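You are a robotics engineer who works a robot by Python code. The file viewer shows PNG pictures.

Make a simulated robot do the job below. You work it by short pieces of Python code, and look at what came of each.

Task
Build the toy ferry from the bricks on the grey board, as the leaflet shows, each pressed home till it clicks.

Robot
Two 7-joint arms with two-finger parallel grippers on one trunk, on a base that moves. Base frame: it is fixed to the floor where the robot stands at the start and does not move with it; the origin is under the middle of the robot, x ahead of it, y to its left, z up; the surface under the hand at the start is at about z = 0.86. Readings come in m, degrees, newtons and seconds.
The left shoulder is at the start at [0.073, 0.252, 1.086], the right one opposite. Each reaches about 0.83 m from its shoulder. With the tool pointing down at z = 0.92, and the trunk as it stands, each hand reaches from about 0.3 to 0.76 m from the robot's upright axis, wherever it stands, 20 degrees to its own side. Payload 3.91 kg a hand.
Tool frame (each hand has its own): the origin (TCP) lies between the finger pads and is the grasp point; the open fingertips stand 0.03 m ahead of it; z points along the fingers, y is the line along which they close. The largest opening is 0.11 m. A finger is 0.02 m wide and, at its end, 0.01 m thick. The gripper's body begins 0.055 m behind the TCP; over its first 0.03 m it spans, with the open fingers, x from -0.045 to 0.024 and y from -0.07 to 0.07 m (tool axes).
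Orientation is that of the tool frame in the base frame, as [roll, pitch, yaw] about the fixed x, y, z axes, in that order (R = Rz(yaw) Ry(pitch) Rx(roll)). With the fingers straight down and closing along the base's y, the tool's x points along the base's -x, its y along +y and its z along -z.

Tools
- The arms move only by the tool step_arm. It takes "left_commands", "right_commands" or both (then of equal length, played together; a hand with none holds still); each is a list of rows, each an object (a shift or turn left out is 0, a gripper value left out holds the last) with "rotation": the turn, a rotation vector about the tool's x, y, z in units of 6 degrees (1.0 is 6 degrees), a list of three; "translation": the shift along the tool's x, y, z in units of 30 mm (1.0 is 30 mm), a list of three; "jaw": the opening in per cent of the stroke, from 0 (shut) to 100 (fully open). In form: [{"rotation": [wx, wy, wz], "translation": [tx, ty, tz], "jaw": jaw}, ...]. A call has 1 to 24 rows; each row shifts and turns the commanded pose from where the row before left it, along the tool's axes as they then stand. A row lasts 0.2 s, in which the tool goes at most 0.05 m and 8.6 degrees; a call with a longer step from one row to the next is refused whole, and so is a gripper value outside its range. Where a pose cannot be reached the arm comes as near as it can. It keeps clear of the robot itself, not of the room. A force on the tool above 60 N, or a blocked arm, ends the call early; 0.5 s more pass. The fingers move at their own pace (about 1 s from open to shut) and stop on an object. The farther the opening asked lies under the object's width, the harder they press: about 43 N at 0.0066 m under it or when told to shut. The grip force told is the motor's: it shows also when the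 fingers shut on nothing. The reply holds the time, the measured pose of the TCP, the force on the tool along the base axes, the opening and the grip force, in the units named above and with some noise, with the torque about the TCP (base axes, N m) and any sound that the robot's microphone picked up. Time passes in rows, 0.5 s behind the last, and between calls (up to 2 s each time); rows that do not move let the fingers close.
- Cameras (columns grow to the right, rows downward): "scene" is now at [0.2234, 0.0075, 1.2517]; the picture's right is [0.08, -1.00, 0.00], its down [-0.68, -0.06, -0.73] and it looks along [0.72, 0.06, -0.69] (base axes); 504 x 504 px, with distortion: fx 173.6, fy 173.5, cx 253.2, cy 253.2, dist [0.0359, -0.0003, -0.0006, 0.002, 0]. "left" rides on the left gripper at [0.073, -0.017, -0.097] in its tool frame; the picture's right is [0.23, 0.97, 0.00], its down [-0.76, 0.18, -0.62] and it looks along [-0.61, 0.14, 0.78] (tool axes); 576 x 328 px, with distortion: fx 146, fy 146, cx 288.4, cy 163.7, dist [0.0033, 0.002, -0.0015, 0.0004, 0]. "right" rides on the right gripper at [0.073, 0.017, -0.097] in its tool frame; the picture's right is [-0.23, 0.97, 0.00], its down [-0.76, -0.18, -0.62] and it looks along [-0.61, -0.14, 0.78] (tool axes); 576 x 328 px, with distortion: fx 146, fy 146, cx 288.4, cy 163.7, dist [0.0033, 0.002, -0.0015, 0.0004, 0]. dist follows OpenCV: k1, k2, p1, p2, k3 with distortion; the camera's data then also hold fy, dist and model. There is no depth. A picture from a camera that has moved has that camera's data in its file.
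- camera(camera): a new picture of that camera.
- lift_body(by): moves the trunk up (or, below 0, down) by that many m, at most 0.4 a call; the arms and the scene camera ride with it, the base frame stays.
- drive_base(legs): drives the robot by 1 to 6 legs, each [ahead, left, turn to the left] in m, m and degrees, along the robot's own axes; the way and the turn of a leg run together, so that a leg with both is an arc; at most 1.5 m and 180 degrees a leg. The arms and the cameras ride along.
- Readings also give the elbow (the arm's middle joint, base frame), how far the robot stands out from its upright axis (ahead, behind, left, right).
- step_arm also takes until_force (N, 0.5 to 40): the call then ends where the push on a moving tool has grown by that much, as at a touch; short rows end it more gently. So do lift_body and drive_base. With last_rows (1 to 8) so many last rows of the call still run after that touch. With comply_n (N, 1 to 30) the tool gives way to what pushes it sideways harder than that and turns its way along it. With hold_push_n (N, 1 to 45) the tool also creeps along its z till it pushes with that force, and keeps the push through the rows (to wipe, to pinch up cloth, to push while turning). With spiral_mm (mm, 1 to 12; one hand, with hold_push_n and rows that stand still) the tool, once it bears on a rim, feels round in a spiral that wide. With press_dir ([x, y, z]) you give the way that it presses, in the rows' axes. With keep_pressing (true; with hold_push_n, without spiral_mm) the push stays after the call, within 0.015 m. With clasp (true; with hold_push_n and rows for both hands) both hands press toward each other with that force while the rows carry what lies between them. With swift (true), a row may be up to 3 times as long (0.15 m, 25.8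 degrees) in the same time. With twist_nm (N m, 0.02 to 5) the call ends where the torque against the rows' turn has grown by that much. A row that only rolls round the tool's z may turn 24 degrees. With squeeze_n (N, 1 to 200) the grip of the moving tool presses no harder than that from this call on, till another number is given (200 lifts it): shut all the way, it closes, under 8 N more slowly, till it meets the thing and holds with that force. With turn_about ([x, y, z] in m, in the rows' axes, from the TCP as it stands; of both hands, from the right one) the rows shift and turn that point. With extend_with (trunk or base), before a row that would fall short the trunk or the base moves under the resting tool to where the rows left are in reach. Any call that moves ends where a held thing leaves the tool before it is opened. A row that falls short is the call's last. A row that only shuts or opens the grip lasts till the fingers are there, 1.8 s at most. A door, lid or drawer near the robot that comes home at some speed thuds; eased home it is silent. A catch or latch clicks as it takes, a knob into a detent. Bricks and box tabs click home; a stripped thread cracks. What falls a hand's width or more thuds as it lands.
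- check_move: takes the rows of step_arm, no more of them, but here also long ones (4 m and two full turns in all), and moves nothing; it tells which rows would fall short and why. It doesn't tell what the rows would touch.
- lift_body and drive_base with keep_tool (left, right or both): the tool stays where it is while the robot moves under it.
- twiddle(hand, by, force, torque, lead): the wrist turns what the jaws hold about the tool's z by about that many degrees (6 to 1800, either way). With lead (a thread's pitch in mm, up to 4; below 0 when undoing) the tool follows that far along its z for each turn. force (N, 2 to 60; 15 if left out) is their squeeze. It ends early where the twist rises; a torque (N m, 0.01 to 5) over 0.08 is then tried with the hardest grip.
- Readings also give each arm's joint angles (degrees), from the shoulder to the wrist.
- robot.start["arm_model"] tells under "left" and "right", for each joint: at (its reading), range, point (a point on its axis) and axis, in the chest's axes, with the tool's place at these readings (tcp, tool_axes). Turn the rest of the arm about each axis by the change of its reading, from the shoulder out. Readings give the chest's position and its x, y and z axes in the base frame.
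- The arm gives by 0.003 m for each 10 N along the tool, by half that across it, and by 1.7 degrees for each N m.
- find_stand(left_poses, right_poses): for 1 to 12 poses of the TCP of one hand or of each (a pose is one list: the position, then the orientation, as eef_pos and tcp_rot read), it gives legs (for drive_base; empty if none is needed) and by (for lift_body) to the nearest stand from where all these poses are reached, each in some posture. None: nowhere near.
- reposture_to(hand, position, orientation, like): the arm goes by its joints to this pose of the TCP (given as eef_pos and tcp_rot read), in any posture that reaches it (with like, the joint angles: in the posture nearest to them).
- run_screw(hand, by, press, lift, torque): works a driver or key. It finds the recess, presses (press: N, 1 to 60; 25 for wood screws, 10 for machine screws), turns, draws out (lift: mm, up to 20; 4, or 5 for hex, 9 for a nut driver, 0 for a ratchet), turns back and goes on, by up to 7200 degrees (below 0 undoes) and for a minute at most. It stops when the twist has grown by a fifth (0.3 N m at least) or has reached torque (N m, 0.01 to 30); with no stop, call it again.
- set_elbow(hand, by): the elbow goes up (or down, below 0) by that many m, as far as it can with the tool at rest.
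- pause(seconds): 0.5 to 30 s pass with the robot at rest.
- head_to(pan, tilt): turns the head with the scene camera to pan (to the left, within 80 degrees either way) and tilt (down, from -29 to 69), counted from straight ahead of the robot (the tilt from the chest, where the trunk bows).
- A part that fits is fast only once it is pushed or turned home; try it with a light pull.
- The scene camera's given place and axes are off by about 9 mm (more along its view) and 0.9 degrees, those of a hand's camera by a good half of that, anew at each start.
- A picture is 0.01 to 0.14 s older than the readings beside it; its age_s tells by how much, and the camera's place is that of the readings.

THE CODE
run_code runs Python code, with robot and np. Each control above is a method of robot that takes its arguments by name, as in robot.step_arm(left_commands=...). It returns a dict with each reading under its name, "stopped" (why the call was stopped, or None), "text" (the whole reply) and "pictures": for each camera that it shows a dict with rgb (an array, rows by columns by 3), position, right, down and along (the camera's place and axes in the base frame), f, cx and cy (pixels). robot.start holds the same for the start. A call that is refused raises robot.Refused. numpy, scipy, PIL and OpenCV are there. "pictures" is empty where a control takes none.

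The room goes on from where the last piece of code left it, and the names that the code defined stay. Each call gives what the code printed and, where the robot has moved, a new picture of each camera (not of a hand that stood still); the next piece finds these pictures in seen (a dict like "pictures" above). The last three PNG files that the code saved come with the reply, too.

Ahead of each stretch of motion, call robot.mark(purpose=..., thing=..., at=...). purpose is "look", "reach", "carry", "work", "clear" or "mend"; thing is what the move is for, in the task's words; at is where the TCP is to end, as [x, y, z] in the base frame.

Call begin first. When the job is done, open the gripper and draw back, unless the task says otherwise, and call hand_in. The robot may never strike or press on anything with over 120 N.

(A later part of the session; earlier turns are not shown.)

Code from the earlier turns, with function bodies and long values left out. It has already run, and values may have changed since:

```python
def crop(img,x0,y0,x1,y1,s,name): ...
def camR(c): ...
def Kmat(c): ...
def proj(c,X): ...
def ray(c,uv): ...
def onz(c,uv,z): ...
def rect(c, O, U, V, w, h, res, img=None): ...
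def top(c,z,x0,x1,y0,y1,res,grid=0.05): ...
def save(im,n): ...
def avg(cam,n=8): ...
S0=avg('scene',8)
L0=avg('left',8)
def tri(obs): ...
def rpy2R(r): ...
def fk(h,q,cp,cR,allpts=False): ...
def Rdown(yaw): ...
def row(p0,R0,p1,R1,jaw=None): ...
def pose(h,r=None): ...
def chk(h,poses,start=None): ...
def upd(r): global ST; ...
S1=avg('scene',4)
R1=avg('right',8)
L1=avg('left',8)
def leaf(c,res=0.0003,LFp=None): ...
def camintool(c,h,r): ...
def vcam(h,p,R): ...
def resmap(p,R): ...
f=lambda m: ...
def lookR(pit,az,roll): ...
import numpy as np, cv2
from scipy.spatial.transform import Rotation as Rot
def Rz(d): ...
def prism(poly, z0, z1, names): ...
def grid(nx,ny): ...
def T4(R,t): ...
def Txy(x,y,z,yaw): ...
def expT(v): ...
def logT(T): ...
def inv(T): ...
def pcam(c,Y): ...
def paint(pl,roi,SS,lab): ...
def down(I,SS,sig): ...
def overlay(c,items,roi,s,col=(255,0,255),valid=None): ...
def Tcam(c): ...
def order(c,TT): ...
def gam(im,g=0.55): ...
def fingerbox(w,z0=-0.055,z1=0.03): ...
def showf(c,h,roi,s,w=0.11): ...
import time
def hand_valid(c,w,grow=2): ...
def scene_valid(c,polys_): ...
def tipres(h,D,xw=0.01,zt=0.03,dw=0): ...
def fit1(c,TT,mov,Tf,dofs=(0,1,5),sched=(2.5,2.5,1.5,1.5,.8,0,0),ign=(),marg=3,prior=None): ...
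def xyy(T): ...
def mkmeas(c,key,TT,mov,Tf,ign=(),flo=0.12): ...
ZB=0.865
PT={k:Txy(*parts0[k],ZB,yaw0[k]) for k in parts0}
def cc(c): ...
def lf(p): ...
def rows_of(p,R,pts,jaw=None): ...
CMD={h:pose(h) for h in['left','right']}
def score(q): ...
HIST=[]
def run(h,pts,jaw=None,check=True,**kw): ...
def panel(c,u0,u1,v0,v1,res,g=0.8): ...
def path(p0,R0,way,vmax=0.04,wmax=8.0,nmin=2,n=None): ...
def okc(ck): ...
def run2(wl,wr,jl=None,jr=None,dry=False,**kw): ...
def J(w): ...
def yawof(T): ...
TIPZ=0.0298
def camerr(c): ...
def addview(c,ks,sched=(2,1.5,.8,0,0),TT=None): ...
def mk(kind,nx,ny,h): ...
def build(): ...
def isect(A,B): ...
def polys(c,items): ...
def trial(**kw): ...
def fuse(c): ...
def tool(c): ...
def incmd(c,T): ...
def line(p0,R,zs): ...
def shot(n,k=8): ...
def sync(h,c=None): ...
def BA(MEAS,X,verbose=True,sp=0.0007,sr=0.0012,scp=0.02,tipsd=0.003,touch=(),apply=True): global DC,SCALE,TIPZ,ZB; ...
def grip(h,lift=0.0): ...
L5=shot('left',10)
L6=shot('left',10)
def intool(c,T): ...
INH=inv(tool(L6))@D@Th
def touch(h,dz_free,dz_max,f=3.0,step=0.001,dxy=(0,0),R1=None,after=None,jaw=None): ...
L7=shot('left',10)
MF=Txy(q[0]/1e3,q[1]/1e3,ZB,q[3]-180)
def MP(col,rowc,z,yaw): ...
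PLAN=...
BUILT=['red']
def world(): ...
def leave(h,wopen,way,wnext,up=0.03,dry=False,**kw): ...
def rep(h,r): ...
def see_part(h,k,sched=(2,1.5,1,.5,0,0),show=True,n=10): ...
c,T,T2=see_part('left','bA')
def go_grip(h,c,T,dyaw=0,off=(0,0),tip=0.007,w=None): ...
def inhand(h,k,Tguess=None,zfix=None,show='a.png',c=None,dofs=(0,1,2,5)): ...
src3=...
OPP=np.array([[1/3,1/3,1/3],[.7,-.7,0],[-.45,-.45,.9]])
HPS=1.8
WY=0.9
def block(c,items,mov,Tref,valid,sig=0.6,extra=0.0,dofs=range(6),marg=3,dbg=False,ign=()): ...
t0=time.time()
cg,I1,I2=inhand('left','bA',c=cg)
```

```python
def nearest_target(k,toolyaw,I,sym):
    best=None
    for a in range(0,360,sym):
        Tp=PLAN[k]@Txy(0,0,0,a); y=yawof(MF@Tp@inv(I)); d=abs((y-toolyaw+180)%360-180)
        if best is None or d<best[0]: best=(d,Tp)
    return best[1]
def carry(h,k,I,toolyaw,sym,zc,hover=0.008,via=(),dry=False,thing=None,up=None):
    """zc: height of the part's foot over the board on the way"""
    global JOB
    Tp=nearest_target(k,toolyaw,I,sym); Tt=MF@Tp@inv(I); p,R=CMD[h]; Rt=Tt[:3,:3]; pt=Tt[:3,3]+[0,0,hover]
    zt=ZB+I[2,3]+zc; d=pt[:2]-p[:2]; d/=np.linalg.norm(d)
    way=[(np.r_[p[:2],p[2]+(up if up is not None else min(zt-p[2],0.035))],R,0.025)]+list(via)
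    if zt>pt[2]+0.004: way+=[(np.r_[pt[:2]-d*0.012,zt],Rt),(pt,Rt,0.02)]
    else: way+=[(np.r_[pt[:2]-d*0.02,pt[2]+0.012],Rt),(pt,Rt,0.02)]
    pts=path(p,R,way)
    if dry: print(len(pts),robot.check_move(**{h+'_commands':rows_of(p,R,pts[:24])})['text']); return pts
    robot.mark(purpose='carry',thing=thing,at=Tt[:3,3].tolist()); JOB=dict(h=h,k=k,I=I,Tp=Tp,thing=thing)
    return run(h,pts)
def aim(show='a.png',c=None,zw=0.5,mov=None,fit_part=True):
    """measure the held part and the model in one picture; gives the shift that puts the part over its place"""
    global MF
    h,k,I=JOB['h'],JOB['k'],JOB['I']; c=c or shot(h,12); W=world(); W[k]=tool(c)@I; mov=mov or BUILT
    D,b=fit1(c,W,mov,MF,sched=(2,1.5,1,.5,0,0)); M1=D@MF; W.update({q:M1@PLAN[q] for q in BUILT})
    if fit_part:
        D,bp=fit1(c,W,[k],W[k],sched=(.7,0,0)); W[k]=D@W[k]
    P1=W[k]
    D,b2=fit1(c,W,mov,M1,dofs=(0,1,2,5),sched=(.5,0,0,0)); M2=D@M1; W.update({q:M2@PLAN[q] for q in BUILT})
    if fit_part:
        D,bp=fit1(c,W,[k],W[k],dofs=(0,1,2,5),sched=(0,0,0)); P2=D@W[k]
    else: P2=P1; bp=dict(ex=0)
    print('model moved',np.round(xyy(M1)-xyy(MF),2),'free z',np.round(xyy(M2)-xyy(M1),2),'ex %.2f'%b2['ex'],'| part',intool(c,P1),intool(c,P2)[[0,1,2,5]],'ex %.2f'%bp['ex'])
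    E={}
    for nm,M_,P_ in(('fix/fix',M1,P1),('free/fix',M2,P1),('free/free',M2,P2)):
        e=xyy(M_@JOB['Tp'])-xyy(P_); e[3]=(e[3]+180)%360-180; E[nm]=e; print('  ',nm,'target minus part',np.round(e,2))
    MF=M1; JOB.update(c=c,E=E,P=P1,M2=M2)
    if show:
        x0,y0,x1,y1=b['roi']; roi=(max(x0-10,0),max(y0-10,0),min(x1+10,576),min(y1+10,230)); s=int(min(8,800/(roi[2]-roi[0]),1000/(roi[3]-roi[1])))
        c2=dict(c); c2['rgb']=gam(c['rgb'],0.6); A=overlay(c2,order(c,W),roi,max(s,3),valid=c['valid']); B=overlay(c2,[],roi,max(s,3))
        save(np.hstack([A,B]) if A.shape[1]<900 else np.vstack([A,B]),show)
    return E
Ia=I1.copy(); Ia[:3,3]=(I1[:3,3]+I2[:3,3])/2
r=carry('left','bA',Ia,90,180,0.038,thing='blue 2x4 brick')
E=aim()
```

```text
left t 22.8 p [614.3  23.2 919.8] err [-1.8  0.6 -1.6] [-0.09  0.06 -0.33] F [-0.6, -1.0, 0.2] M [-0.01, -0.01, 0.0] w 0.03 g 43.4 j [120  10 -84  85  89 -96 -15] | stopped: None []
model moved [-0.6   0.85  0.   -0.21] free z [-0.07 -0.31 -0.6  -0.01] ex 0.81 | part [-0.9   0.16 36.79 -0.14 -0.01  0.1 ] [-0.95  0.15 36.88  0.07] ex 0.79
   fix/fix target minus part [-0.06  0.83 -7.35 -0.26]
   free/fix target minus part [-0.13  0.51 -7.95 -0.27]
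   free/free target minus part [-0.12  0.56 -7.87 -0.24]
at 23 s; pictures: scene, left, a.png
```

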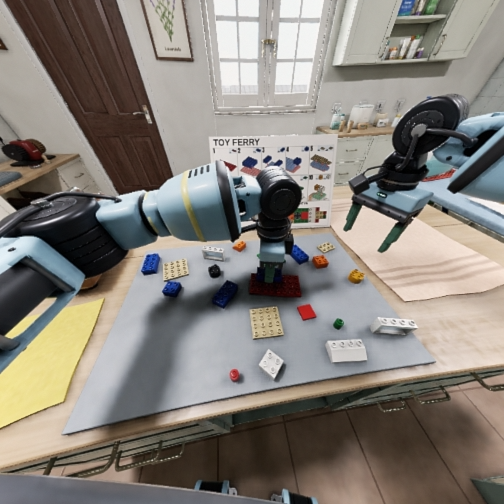

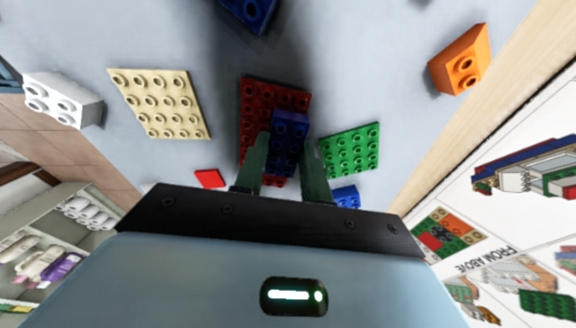

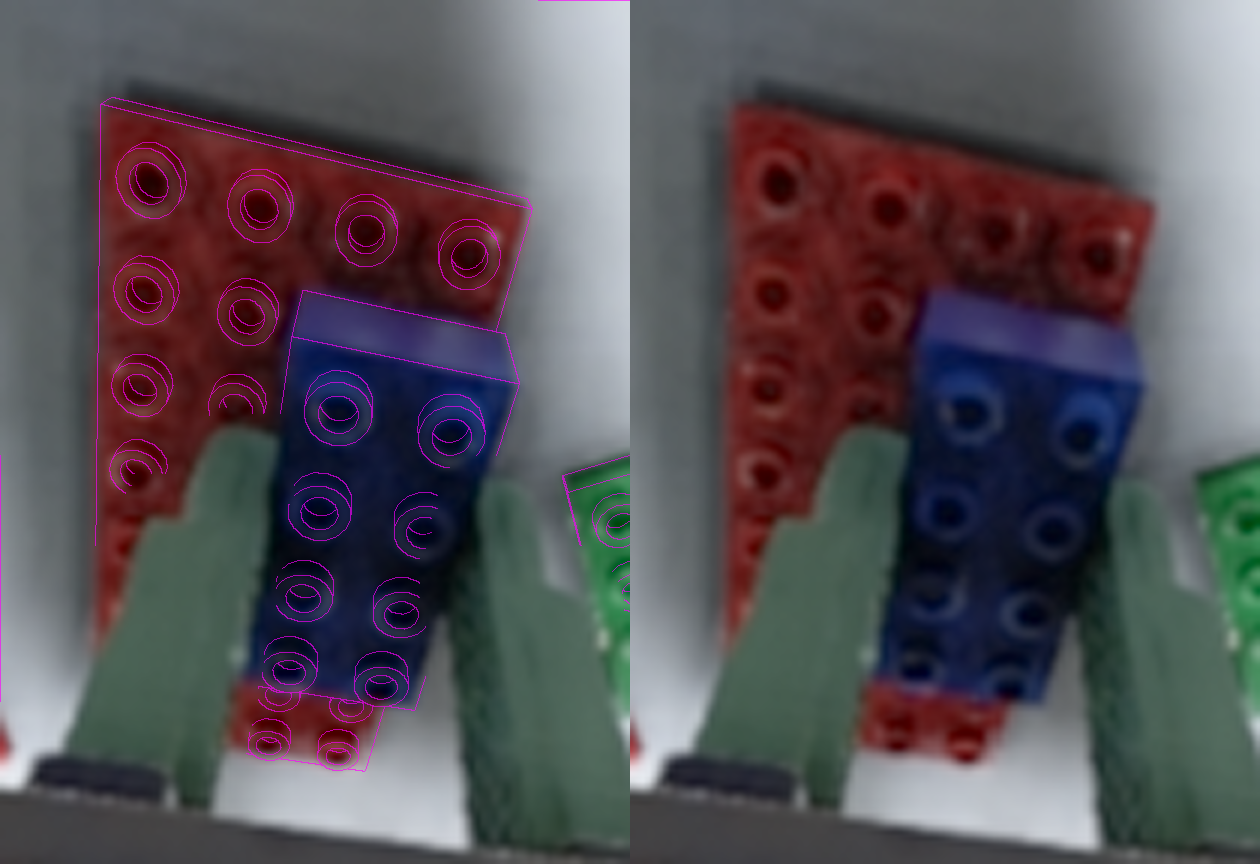

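```python
def corr(e):
    h=JOB['h']; p,R=CMD[h]; Pc=JOB['P'][:3,3]; tc=tool(JOB['c'])[:3,3]; Rr=Rz(e[3])
    d=(Rr@(tc-Pc)-(tc-Pc))[:2]+e[:2]/1e3
    return d,Rr@R
e=E['free/free']; d,R1_=corr(e); zh=tool(JOB['c'])[2,3]; JOB['zseat']=zh+e[2]/1e3; print('seat at',JOB['zseat'])
robot.mark(purpose='work',thing='blue 2x4 brick',at=[*(CMD['left'][0][:2]+d),JOB['zseat']])
r=touch('left',0.0025,0.0125,f=6,dxy=d,R1=R1_); print(r['text'])
c=shot('left',10); print(tool(c)[:3,3]); E=aim(c=c)
```

```text
seat at 0.9129020479873936
left t 25.0 p [615.5  23.2 916.3] err [-0.5  0.   0. ] [-0.19  0.06 -0.09] F [0.0, 0.5, 0.3] M [0.0, -0.01, 0.01] w 0.03 g 42.9 j [119  10 -84  85  88 -95 -15] | stopped: stopped in row 8 (left hand): the force on the tool changed by as much as was asked; the commanded pose now lies on the row's line, as far along as the tool got []
clock: 25.0
left_eef_pos: [0.6155, 0.0232, 0.9163]
left_tcp_rot: [-179.8, 0.2, 90.5]
left_ft_force: [0.0, 0.5, 0.3]
left_moment: [0.0, -0.01, 0.01]
left_grip_width: 0.03
left_grasp_force: 42.9
left_joint angles: [119.3, 10.2, -84.2, 84.8, 88.2, -95.3, -15.0]
left_elbow: [0.5074, 0.3091, 1.0778]
right_eef_pos: [0.6801, -0.201, 1.0011]
right_tcp_rot: [-179.9, -0.2, 124.0]
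right_ft_force: [0.4, -0.1, -0.2]
right_moment: [0.05, 0.05, 0.02]
right_grip_width: 0.0819
right_grasp_force: 0.0
right_joint angles: [130.8, 37.3, -87.2, 83.2, -82.9, 99.7, -77.2]
right_elbow: [0.4527, -0.4008, 1.1372]
left joints allow a turn about the tool's z of: [150.0, -190.0]
trunk travel left (down, up): [-0.349, 0.165]
robot x, y, heading: [0.0984, 0.0281, -0.2]
stands out: [0.64, 0.306, 0.345, 0.499]
chest position: [0.156, 0.0302, 1.0957]
chest axes: [[0.859, 0.0, -0.512], [0.0, 1.0, 0.0], [0.512, 0.0, 0.859]]
head pan, tilt: [4.7, 43.4]
stopped in row 8 (left hand): the force on the tool changed by as much as was asked; the commanded pose now lies on the row's line, as far along as the tool got
[0.6157 0.0238 0.917 ]
model moved [-0.13 -0.19  0.   -0.03] free z [-0.05 -0.17  0.01 -0.07] ex 0.79 | part [-0.98  0.15 36.79 -0.14 -0.01  0.01] [-0.9   0.13 36.63 -0.01] ex 0.75
   fix/fix target minus part [-0.3  -0.1  -3.63 -0.18]
   free/fix target minus part [-0.33 -0.29 -3.62 -0.26]
   free/free target minus part [-0.31 -0.37 -3.78 -0.24]
at 25 s; pictures: scene, left, a.png
```

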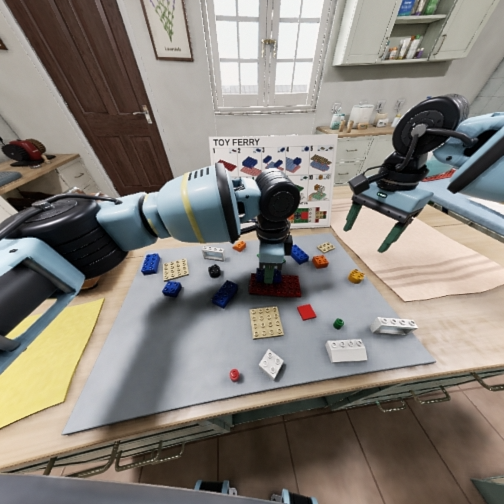

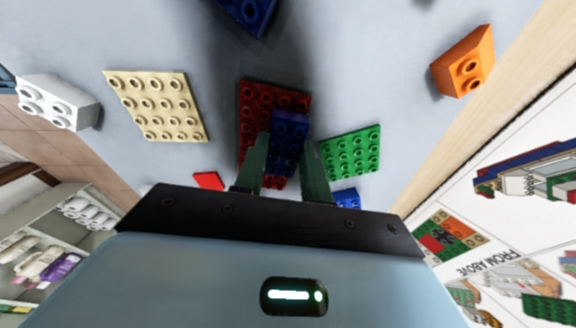

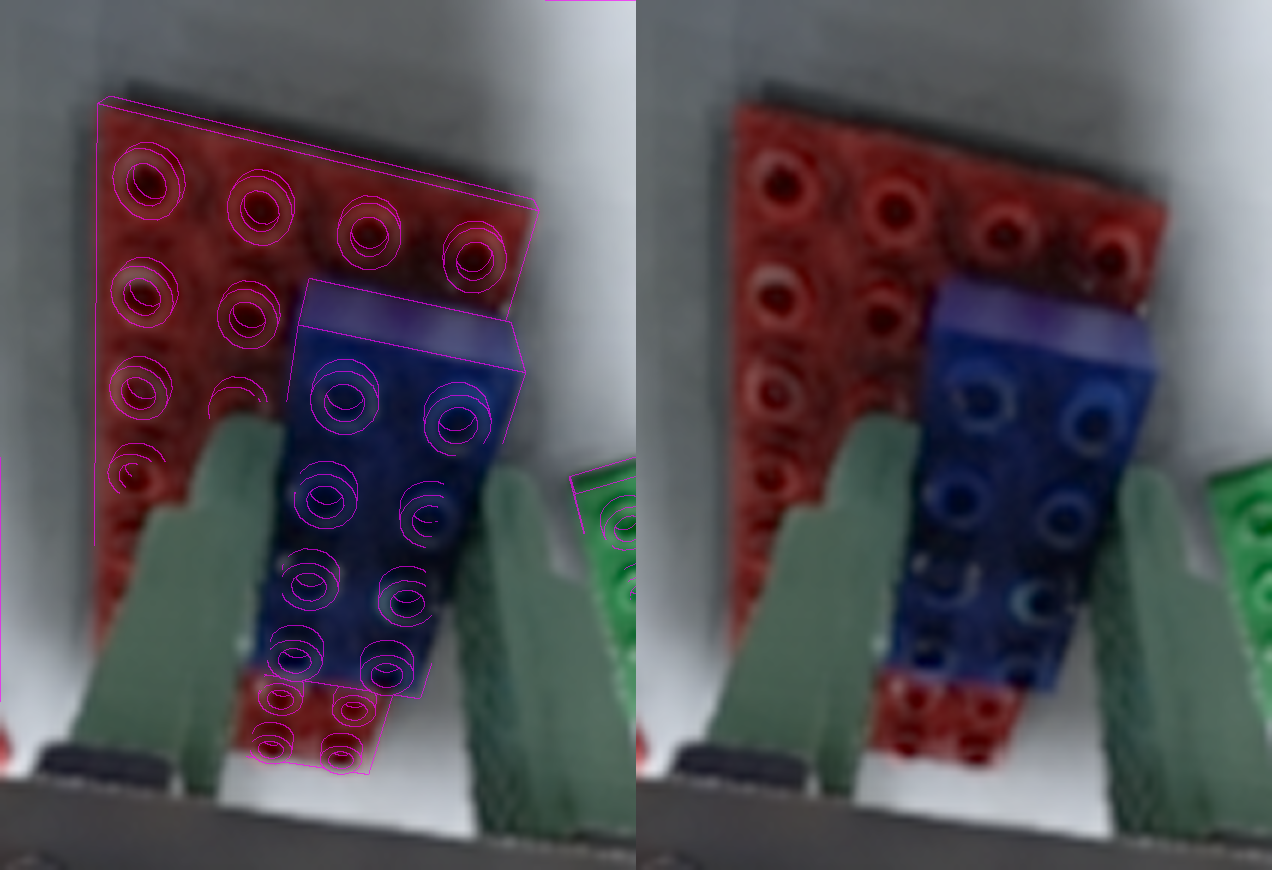

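```python
CMD['left']=(np.r_[CMD['left'][0][:2],0.9168],CMD['left'][1])
def press(h,f=35,n=5,**kw):
    r=upd(robot.step_arm(**{h+'_commands':[{'translation':[0,0,0]}]*n},hold_push_n=f,**kw)); HIST.append((h,r['text'])); rep(h,r); return r
r=press('left',32,5); print(r['text'])
c=shot('left',10); print(tool(c)[:3,3]); E=aim(c=c)
```

```text
left t 26.2 p [615.   23.1 912.7] err [-1.  -0.1 -4.1] [-0.18 -0.14 -0.09] F [1.8, 2.0, 31.2] M [0.24, 0.15, -0.02] w 0.03 g 42.7 j [119  10 -84  85  87 -95 -15] | stopped: None ['heard: click']
clock: 26.2
left_eef_pos: [0.615, 0.0231, 0.9127]
left_tcp_rot: [180.0, 0.2, 90.5]
left_ft_force: [1.8, 2.0, 31.2]
left_mean force: [0.13, 0.97, 18.77]
left_moment: [0.24, 0.15, -0.02]
left_grip_width: 0.03
left_grasp_force: 42.7
left_joint angles: [118.7, 10.0, -84.2, 84.6, 87.4, -95.0, -15.1]
left_elbow: [0.5062, 0.3087, 1.0734]
right_eef_pos: [0.6777, -0.1996, 1.0009]
right_tcp_rot: [-179.9, -0.1, 124.0]
right_ft_force: [-0.4, 0.2, -0.5]
right_mean force: [0.44, 0.05, -0.01]
right_moment: [-0.01, -0.01, -0.01]
right_grip_width: 0.0819
right_grasp_force: 0.0
right_joint angles: [130.7, 37.3, -87.3, 83.2, -82.9, 99.7, -77.2]
right_elbow: [0.4527, -0.4008, 1.1372]
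left joints allow a turn about the tool's z of: [150.0, -190.0]
trunk travel left (down, up): [-0.349, 0.165]
robot x, y, heading: [0.0984, 0.0282, -0.2]
stands out: [0.639, 0.308, 0.344, 0.499]
chest position: [0.1533, 0.0292, 1.095]
chest axes: [[0.86, -0.0001, -0.5103], [-0.0001, 1.0, -0.0003], [0.5103, 0.0003, 0.86]]
head pan, tilt: [4.7, 43.4]
heard: click
[0.6157 0.0234 0.9131]
model moved [ 0.48  0.5  -0.    0.17] free z [-0.05 -0.09  0.13 -0.09] ex 0.79 | part [-1.12  0.11 36.8  -0.14 -0.01 -0.05] [-1.15  0.11 36.88 -0.06] ex 0.69
   fix/fix target minus part [0.   0.95 0.36 0.06]
   free/fix target minus part [-0.02  0.83  0.49 -0.03]
   free/free target minus part [-0.02  0.86  0.57 -0.02]
at 26 s; pictures: scene, left, a.png
```

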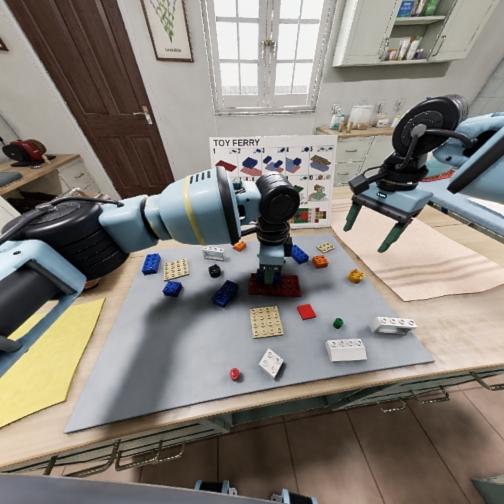

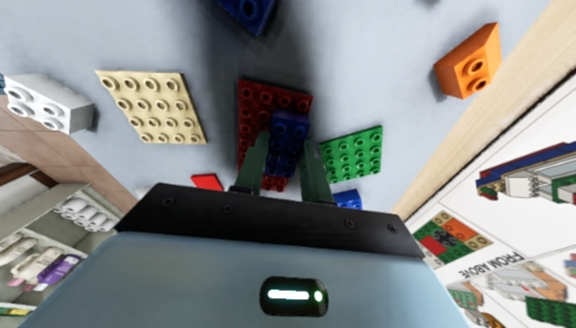

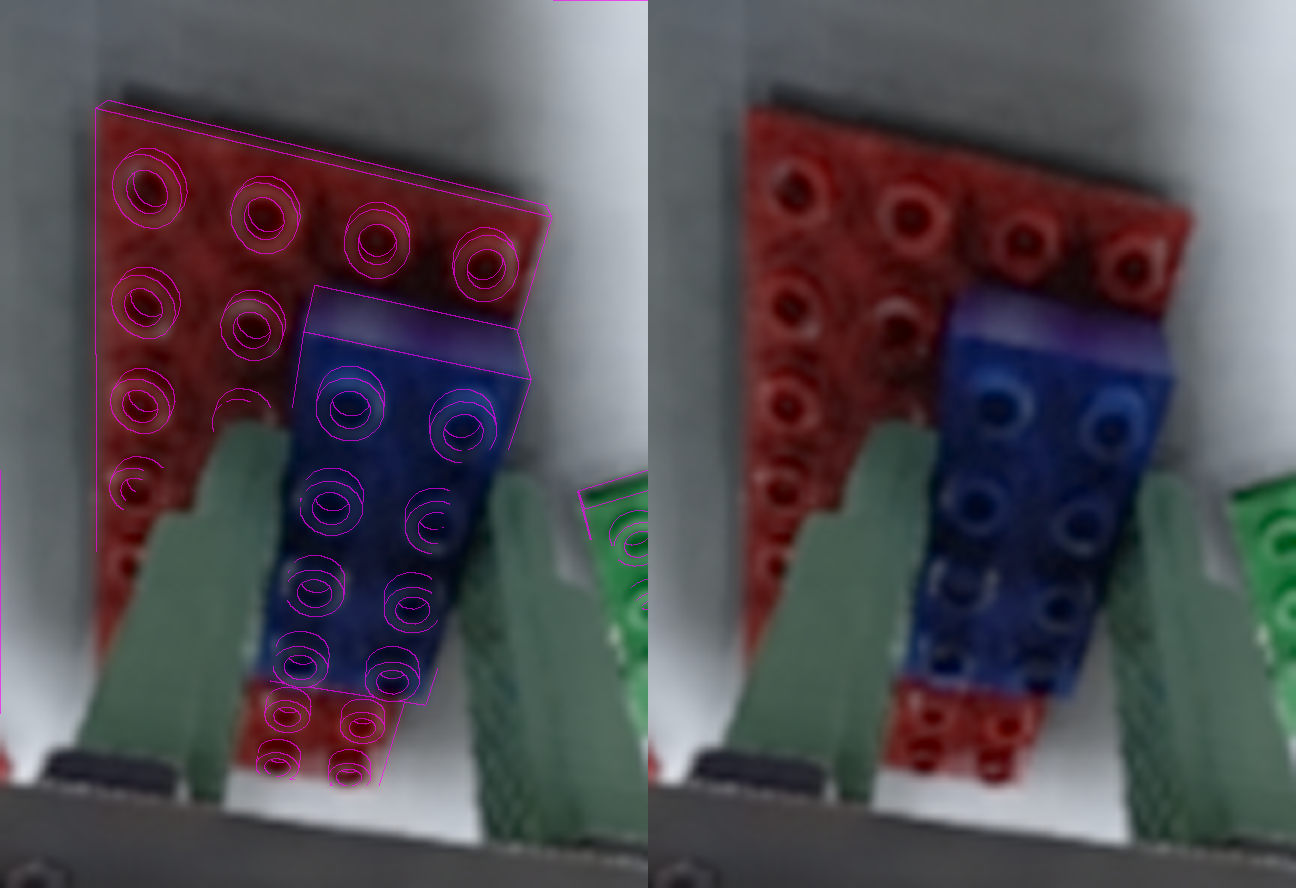

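```python
BUILT.append('bA'); del PT['bA']
r=upd(robot.pause(seconds=0.5)); rep('left',r)
```

```text
left t 26.7 p [615.   23.1 912.7] err [-1.  -0.1 -4.1] [-0.18 -0.14 -0.09] F [0.3, 3.2, 29.7] M [0.15, 0.11, -0.06] w 0.03 g 43.4 j [119  10 -84  85  88 -95 -15] | stopped: None []
at 27 s; pictures: scene
```

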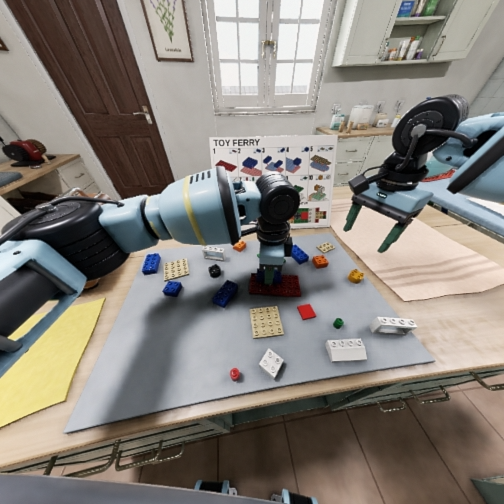

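```python
robot.mark(purpose='clear',thing='blue 2x4 brick',at=[0.6155,0.0232,0.913])
r=upd(robot.step_arm(left_commands=[{'translation':[0,0,-0.006/0.03]}])); rep('left',r); print(r['text'])
```

```text
left t 27.2 p [617.6  23.1 913.9] err [ 1.6 -0.1 -2.9] [-0.18 -0.24 -0.09] F [4.2, -0.8, 20.5] M [0.07, 0.19, 0.01] w 0.03 g 43.0 j [118  10 -84  85  87 -95 -15] | stopped: None []
clock: 27.2
left_eef_pos: [0.6176, 0.0231, 0.9139]
left_tcp_rot: [179.9, 0.2, 90.5]
left_ft_force: [4.2, -0.8, 20.5]
left_moment: [0.07, 0.19, 0.01]
left_grip_width: 0.03
left_grasp_force: 43.0
left_joint angles: [118.5, 10.1, -84.0, 84.6, 87.2, -95.1, -15.2]
left_elbow: [0.5048, 0.3127, 1.0751]
right_eef_pos: [0.679, -0.1999, 1.002]
right_tcp_rot: [-180.0, -0.1, 124.0]
right_ft_force: [-0.3, -0.6, 0.1]
right_moment: [-0.01, 0.0, -0.03]
right_grip_width: 0.0819
right_grasp_force: 0.1
right_joint angles: [130.8, 37.3, -87.2, 83.2, -82.9, 99.7, -77.2]
right_elbow: [0.45, -0.3985, 1.1347]
left joints allow a turn about the tool's z of: [150.0, -190.0]
trunk travel left (down, up): [-0.349, 0.165]
robot x, y, heading: [0.0984, 0.0281, -0.2]
stands out: [0.639, 0.307, 0.344, 0.499]
chest position: [0.1543, 0.0294, 1.0963]
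chest axes: [[0.8597, -0.0001, -0.5109], [0.0002, 1.0, 0.0], [0.5109, -0.0001, 0.8597]]
head pan, tilt: [4.7, 43.4]
at 27 s; pictures: scene
```

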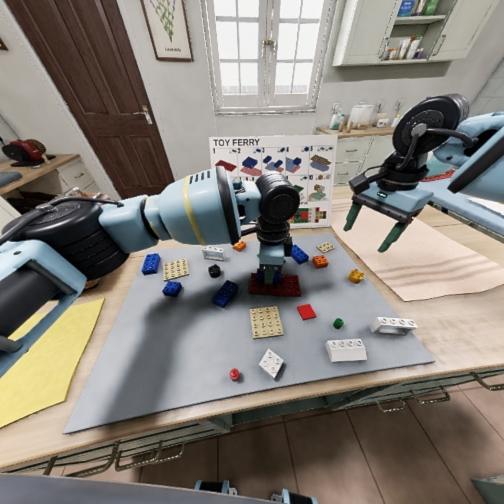

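```python
r=upd(robot.step_arm(left_commands=[{'translation':[0,0,-0.009/0.03]}])); rep('left',r)
c=shot('left',6); print(tool(c)[:3,3])
```

```text
left t 27.9 p [615.1  23.  913.6] err [-0.9 -0.2 -3.2] [-0.19 -0.04 -0.09] F [1.4, -0.1, 2.5] M [0.01, -0.14, -0.02] w 0.03 g 42.3 j [118  10 -84  85  87 -95 -15] | stopped: None []
[0.615  0.0236 0.9135]
at 28 s; pictures: scene
```

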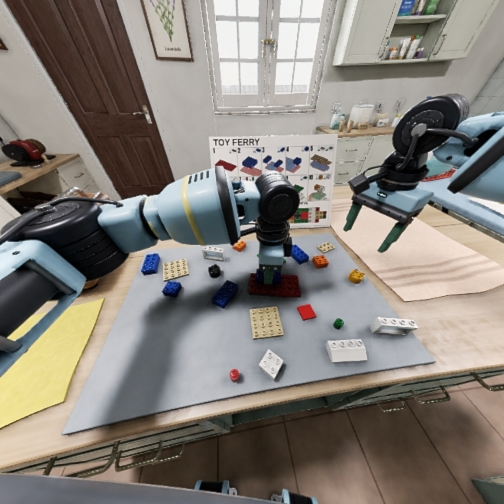

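```python
CMD['left']=(np.array([0.6156,0.0233,0.9123]),CMD['left'][1])
crop(gam(S1['rgb'],0.8).astype(np.uint8),0,180,180,310,5,'a.png'); crop(gam(L1['rgb'],0.8).astype(np.uint8),330,130,460,250,6,'b.png'); crop(gam(R1['rgb'],0.8).astype(np.uint8),440,10,576,200,5,'c.png')
print(onz(cc(S1),[(92,288),(128,230),(70,291)],0.865))
print(onz(cc(R1),[(508,132),(548,42)],0.865))
```

```text
[[0.5601 0.4725 0.865 ]
 [0.8068 0.5317 0.865 ]
 [0.5481 0.5187 0.865 ]]
[[0.7971 0.535  0.865 ]
 [0.571  0.4689 0.865 ]]
at 28 s; pictures: a.png, b.png, c.png
```

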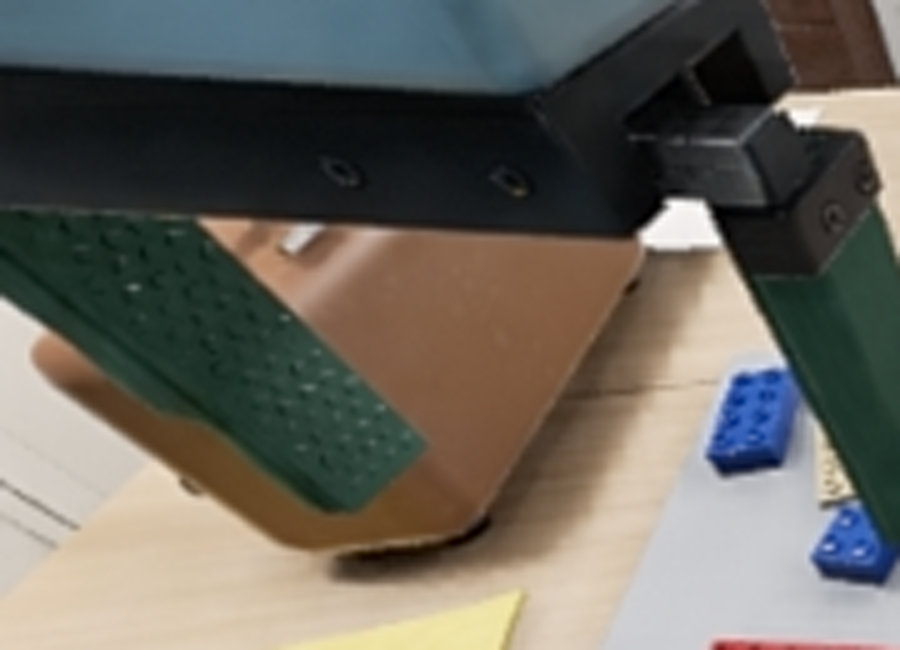

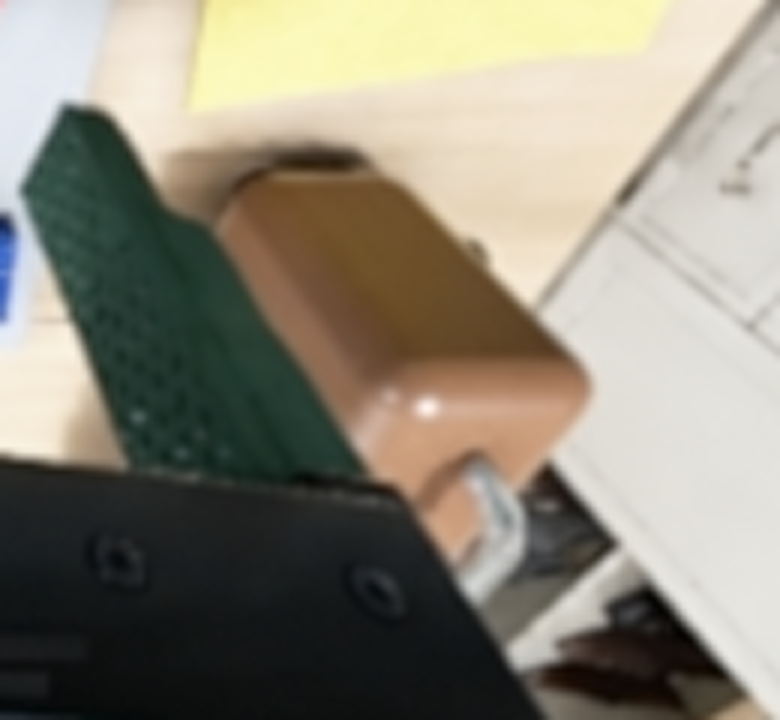

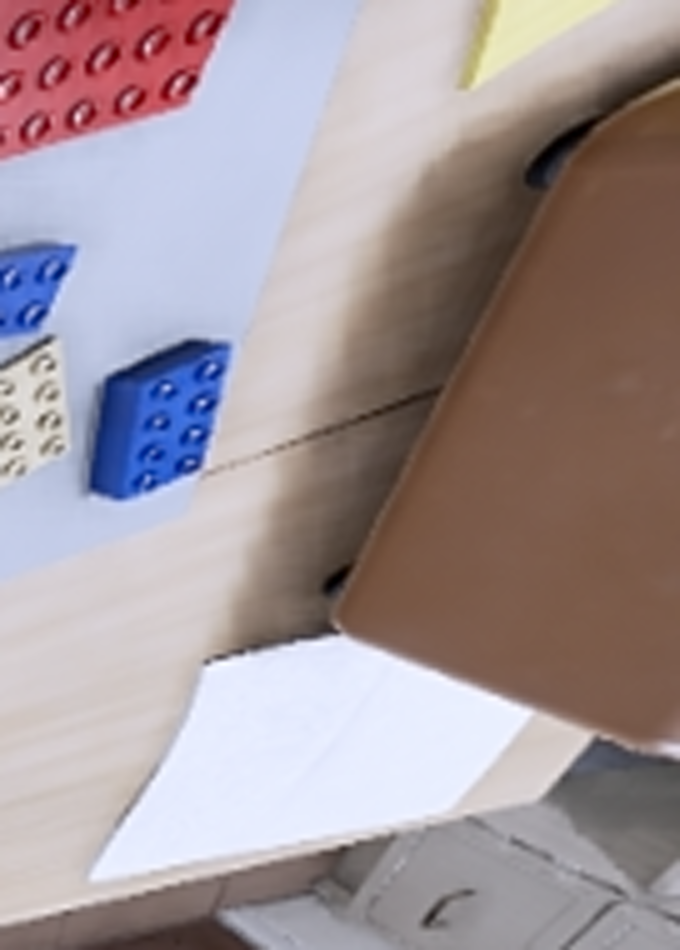

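```python
S7=shot('scene',3)
crop(gam(L0['rgb'],0.8).astype(np.uint8),330,130,460,250,6,'a.png')
crop(gam(S0['rgb'],0.8).astype(np.uint8),0,150,180,290,5,'b.png')
print(tri([(cc(S1),(6.5,251)),(cc(L1),(428,194))]))
# the same edge by one view: corner over the foot
for z in(0.98,1.0,1.02,1.04,1.06): print(z,onz(cc(L1),[(394,195),(428,194),(409,207),(416,219)],z).round(3)[:,:2].ravel(),onz(cc(R1),[(567,159)],z).round(3)[0,:2])
print(onz(cc(L1),[(371,160),(395,160),(366,168)],0.875),onz(cc(R1),[(507,135),(552,42)],0.875))
crop(gam(S7['rgb'],0.8).astype(np.uint8),330,90,504,270,5,'c.png')
```

```text
(array([0.5447, 0.5332, 1.0037]), [array([-0.1088,  0.2071]), array([-0.0623,  0.1742])])
0.98 [0.586 0.493 0.565 0.573 0.622 0.565 0.67  0.628] [0.816 0.547]
1.0 [0.567 0.466 0.547 0.539 0.6   0.532 0.644 0.59 ] [0.79  0.505]
1.02 [0.548 0.439 0.53  0.505 0.578 0.499 0.617 0.552] [0.765 0.463]
1.04 [0.528 0.412 0.513 0.472 0.556 0.466 0.591 0.513] [0.739 0.421]
1.06 [0.509 0.385 0.495 0.438 0.533 0.433 0.565 0.475] [0.714 0.379]
[[0.5596 0.4642 0.875 ]
 [0.5449 0.5333 0.875 ]
 [0.5907 0.4663 0.875 ]] [[0.7993 0.5242 0.875 ]
 [0.5699 0.4634 0.875 ]]
at 28 s; pictures: a.png, b.png, c.png
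```

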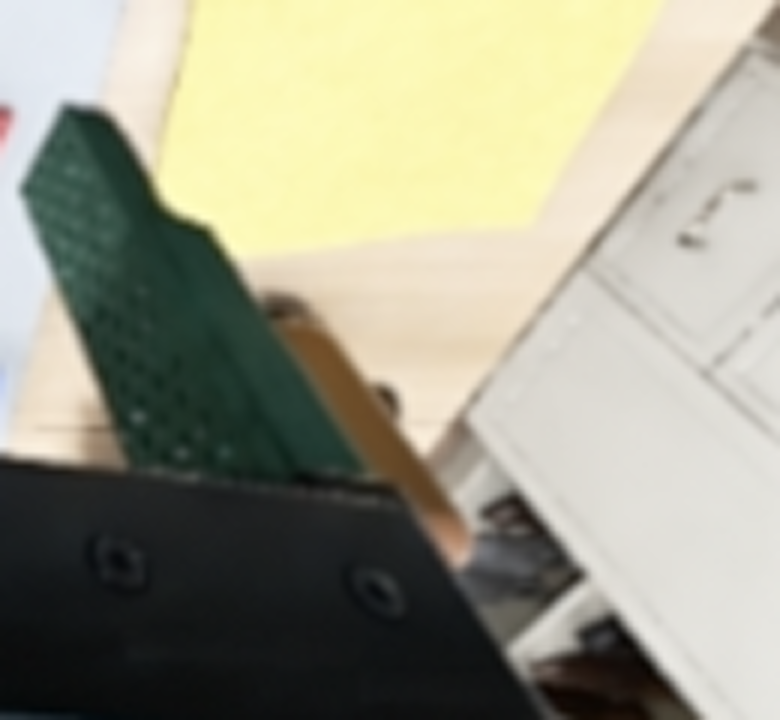

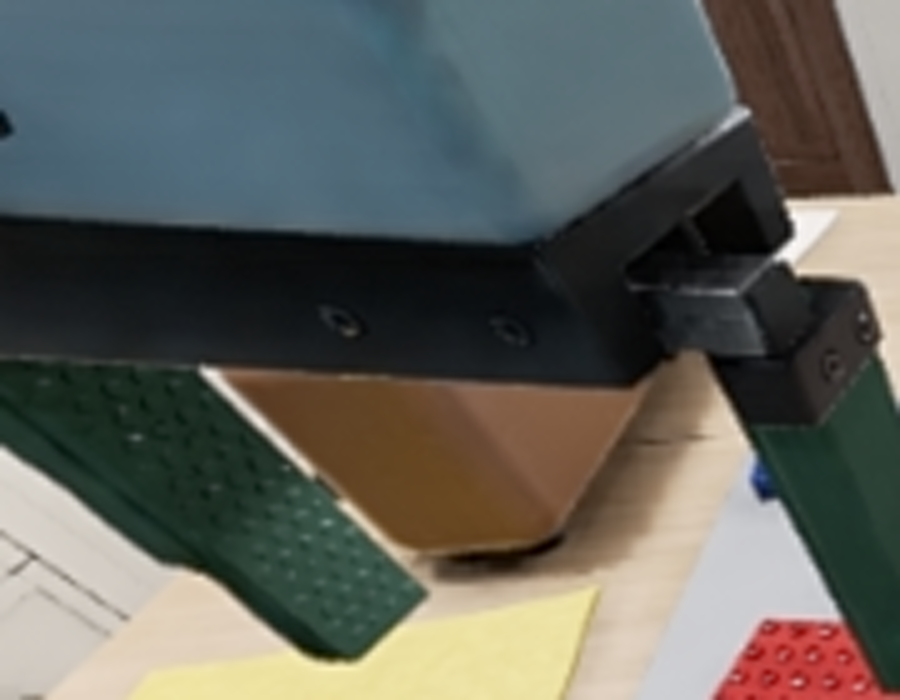

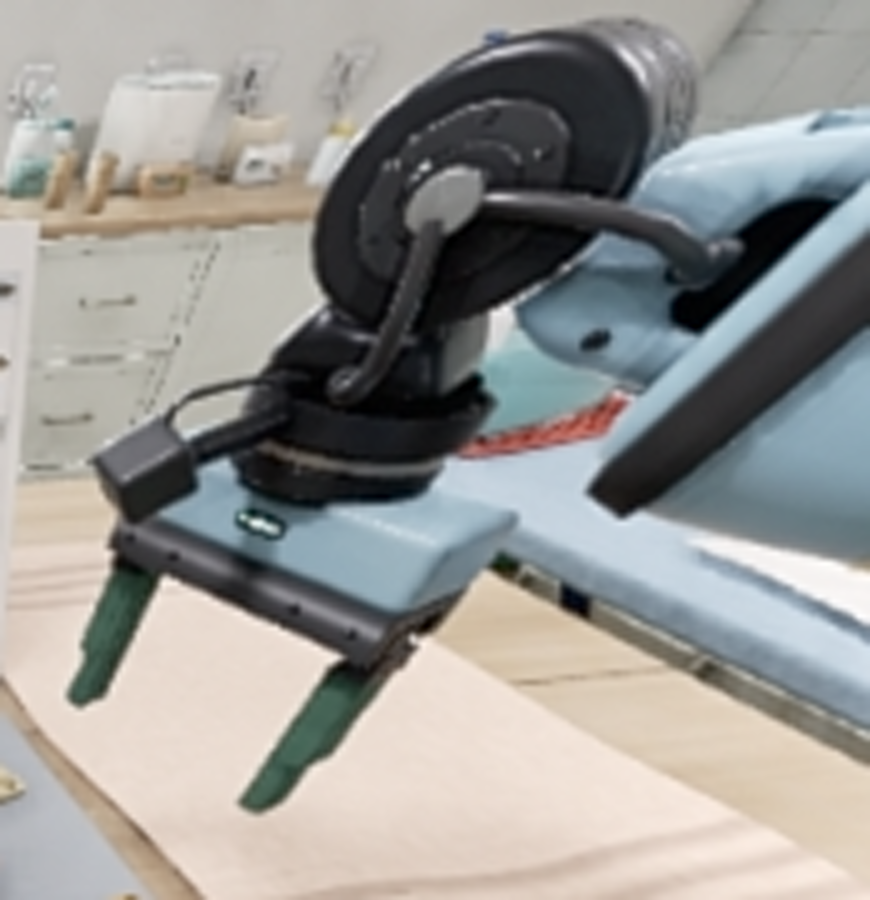

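```python
def hover_of(k,dyaw=0,h=0.040,off=(0,0)):
    T=PT[k]; p=(T@[off[0],off[1],0,1])[:3]; p[2]=ZB+TIPZ+h; return p,Rdown(yawof(T)+dyaw)
def leave2(h,wopen,way,wnext,up,way2,w2,dry=False,ease=0.0,lag=0):
    """h lets go and goes along way; the other hand goes along way2 at the same time"""
    o='right' if h=='left' else 'left'; p,R=CMD[h]; wa=[(p+[0,0,up],R,0.022)]+way
    n=max(len(path(p,R,wa)),len(path(*CMD[o],way2))+lag); pts=path(p,R,wa,n=n); po=[CMD[o]]*lag+path(*CMD[o],way2,n=n-lag)
    k0=next(i for i,(q,_) in enumerate(pts) if q[2]-p[2]>up*0.9)+1
    pre=([{'translation':[0,0,-ease/0.03]}] if ease else [])+[{'jaw':J(wopen)}]
    a=pre+rows_of(p,R,pts,([J(wopen)]*k0+[J(wnext)]*n)[:n]); b=[{'translation':[0,0,0]}]*len(pre)+rows_of(*CMD[o],po,None if w2 is None else J(w2))
    kw={h+'_commands':a,o+'_commands':b}; ck=robot.check_move(**kw)
    if dry: print(len(a),ck['text']); return
    if not okc(ck): raise RuntimeError(ck['text'])
    r=upd(robot.step_arm(**kw)); CMD[h]=pts[-1]; CMD[o]=po[-1]; HIST.append(('both',r['text'])); rep(h,r); rep(o,r); return r
hl=hover_of('bC',90,off=(0,-0.005)); hr=hover_of('bD',90)
robot.mark(purpose='reach',thing='blue 2x4 bricks',at=hr[0].tolist())
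r=leave2('left',0.042,[(hl[0]+[0,-0.04,0.015],hl[1]),hl],0.080,0.038,[(hr[0]+[0,-0.02,0.02],hr[1]),hr],0.078,lag=4)
cR_,TR,TR2=see_part('right','bD')
```

```text
left t 31.0 p [642.5 351.7 940.5] err [0.9 1.6 0.9] [-0.32  0.01 -0.34] F [0.1, -1.0, 1.4] M [0.01, -0.01, -0.03] w 0.0803 g 0.0 j [119  53 -79  95  90 -99 -31] | stopped: None []
right t 31.0 p [712.7 -64.5 939. ] err [-0.2 -0.9 -0.6] [0.06 0.28 0.05] F [-0.3, -1.0, -0.1] M [-0.03, -0.03, 0.0] w 0.078 g 0.0 j [125  16 -89  68 -87  94 -71] | stopped: None []
bD moved [0.5 0.1 0.  0.1] free z [ 0.1 -0.4 -0.8 -0. ] rms 7.2 7.2 in tool [ -0.47   1.46  69.35  -0.18  -0.14 -89.9 ] cmd err [-0.7 -0.4 -0.2]
at 31 s; pictures: scene, right, left, a.png
```

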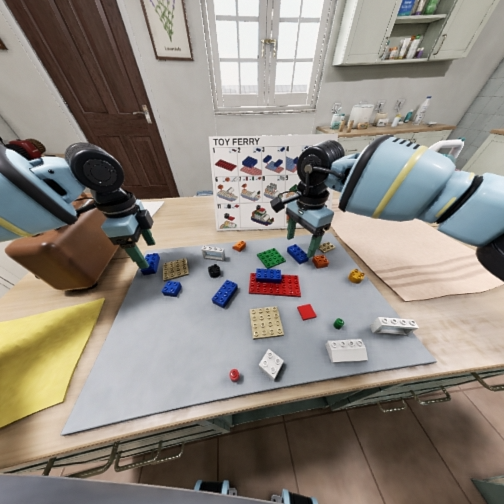

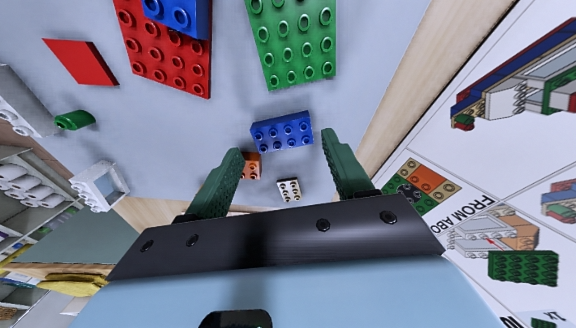

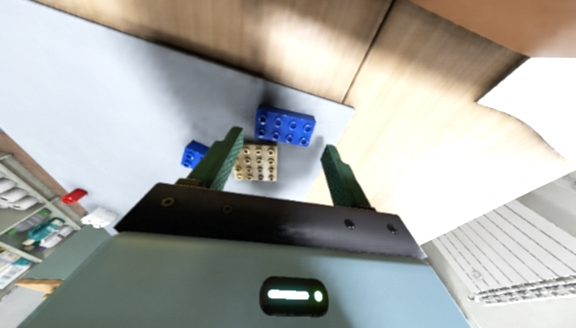

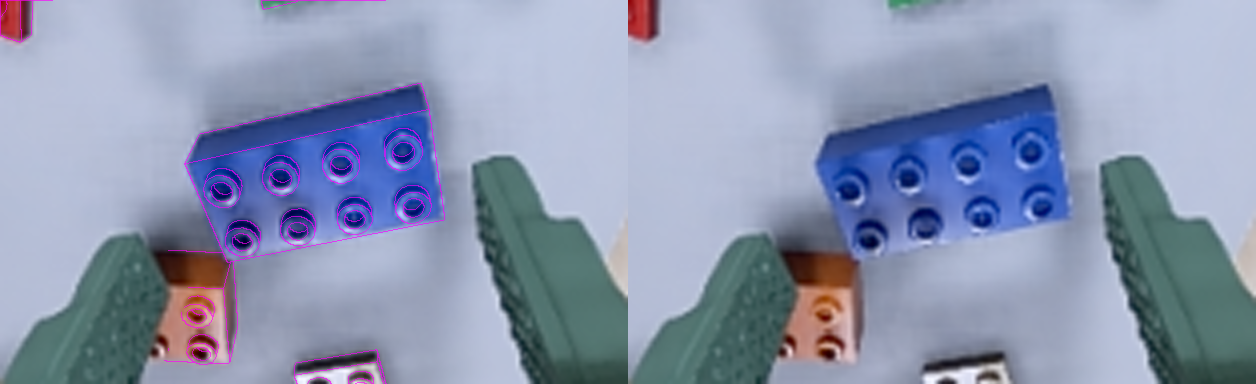

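```python
W=world()
for k in('red','bA','gp'):
    D,b=fit1(cR_,W,[k],W[k],dofs=(0,1,2,5),sched=(1.5,1,.5,0,0,0)); print(k,np.round(xyy(D@W[k])-xyy(W[k]),2),'ex %.2f'%b['ex']); W[k]=D@W[k]
save(overlay(cR_,order(cR_,W),(100,0,350,110),6),'b.png')
robot.mark(purpose='reach',thing='blue 2x4 brick',at=[*TR[:2,3],ZB+TIPZ+0.007])
r=go_grip('right',cR_,TR,90)
cg,I1,I2=inhand('right','bD')
```

```text
red [-0.25 -0.88 -1.73 -0.41] ex 0.85
bA [-0.18 -0.67 -1.18 -0.37] ex 0.87
gp [-0.1  -0.39 -1.14  0.01] ex 0.79
right t 33.1 p [714.3 -63.5 906.9] err [-0.1 -0.3  0.2] [ 0.1   0.4  -0.05] F [0.1, 0.4, 0.7] M [-0.01, 0.01, -0.01] w 0.0624 g 43.2 j [122  16 -90  68 -89  91 -72] | stopped: None []
bD z fixed [  0.33  -0.04  36.96  -0.22  -0.14 -89.94] rms 8.7 | free [  0.41  -0.02  36.81  -0.22  -0.14 -89.9 ] rms 8.7
at 33 s; pictures: scene, right, b.png, a.png
```

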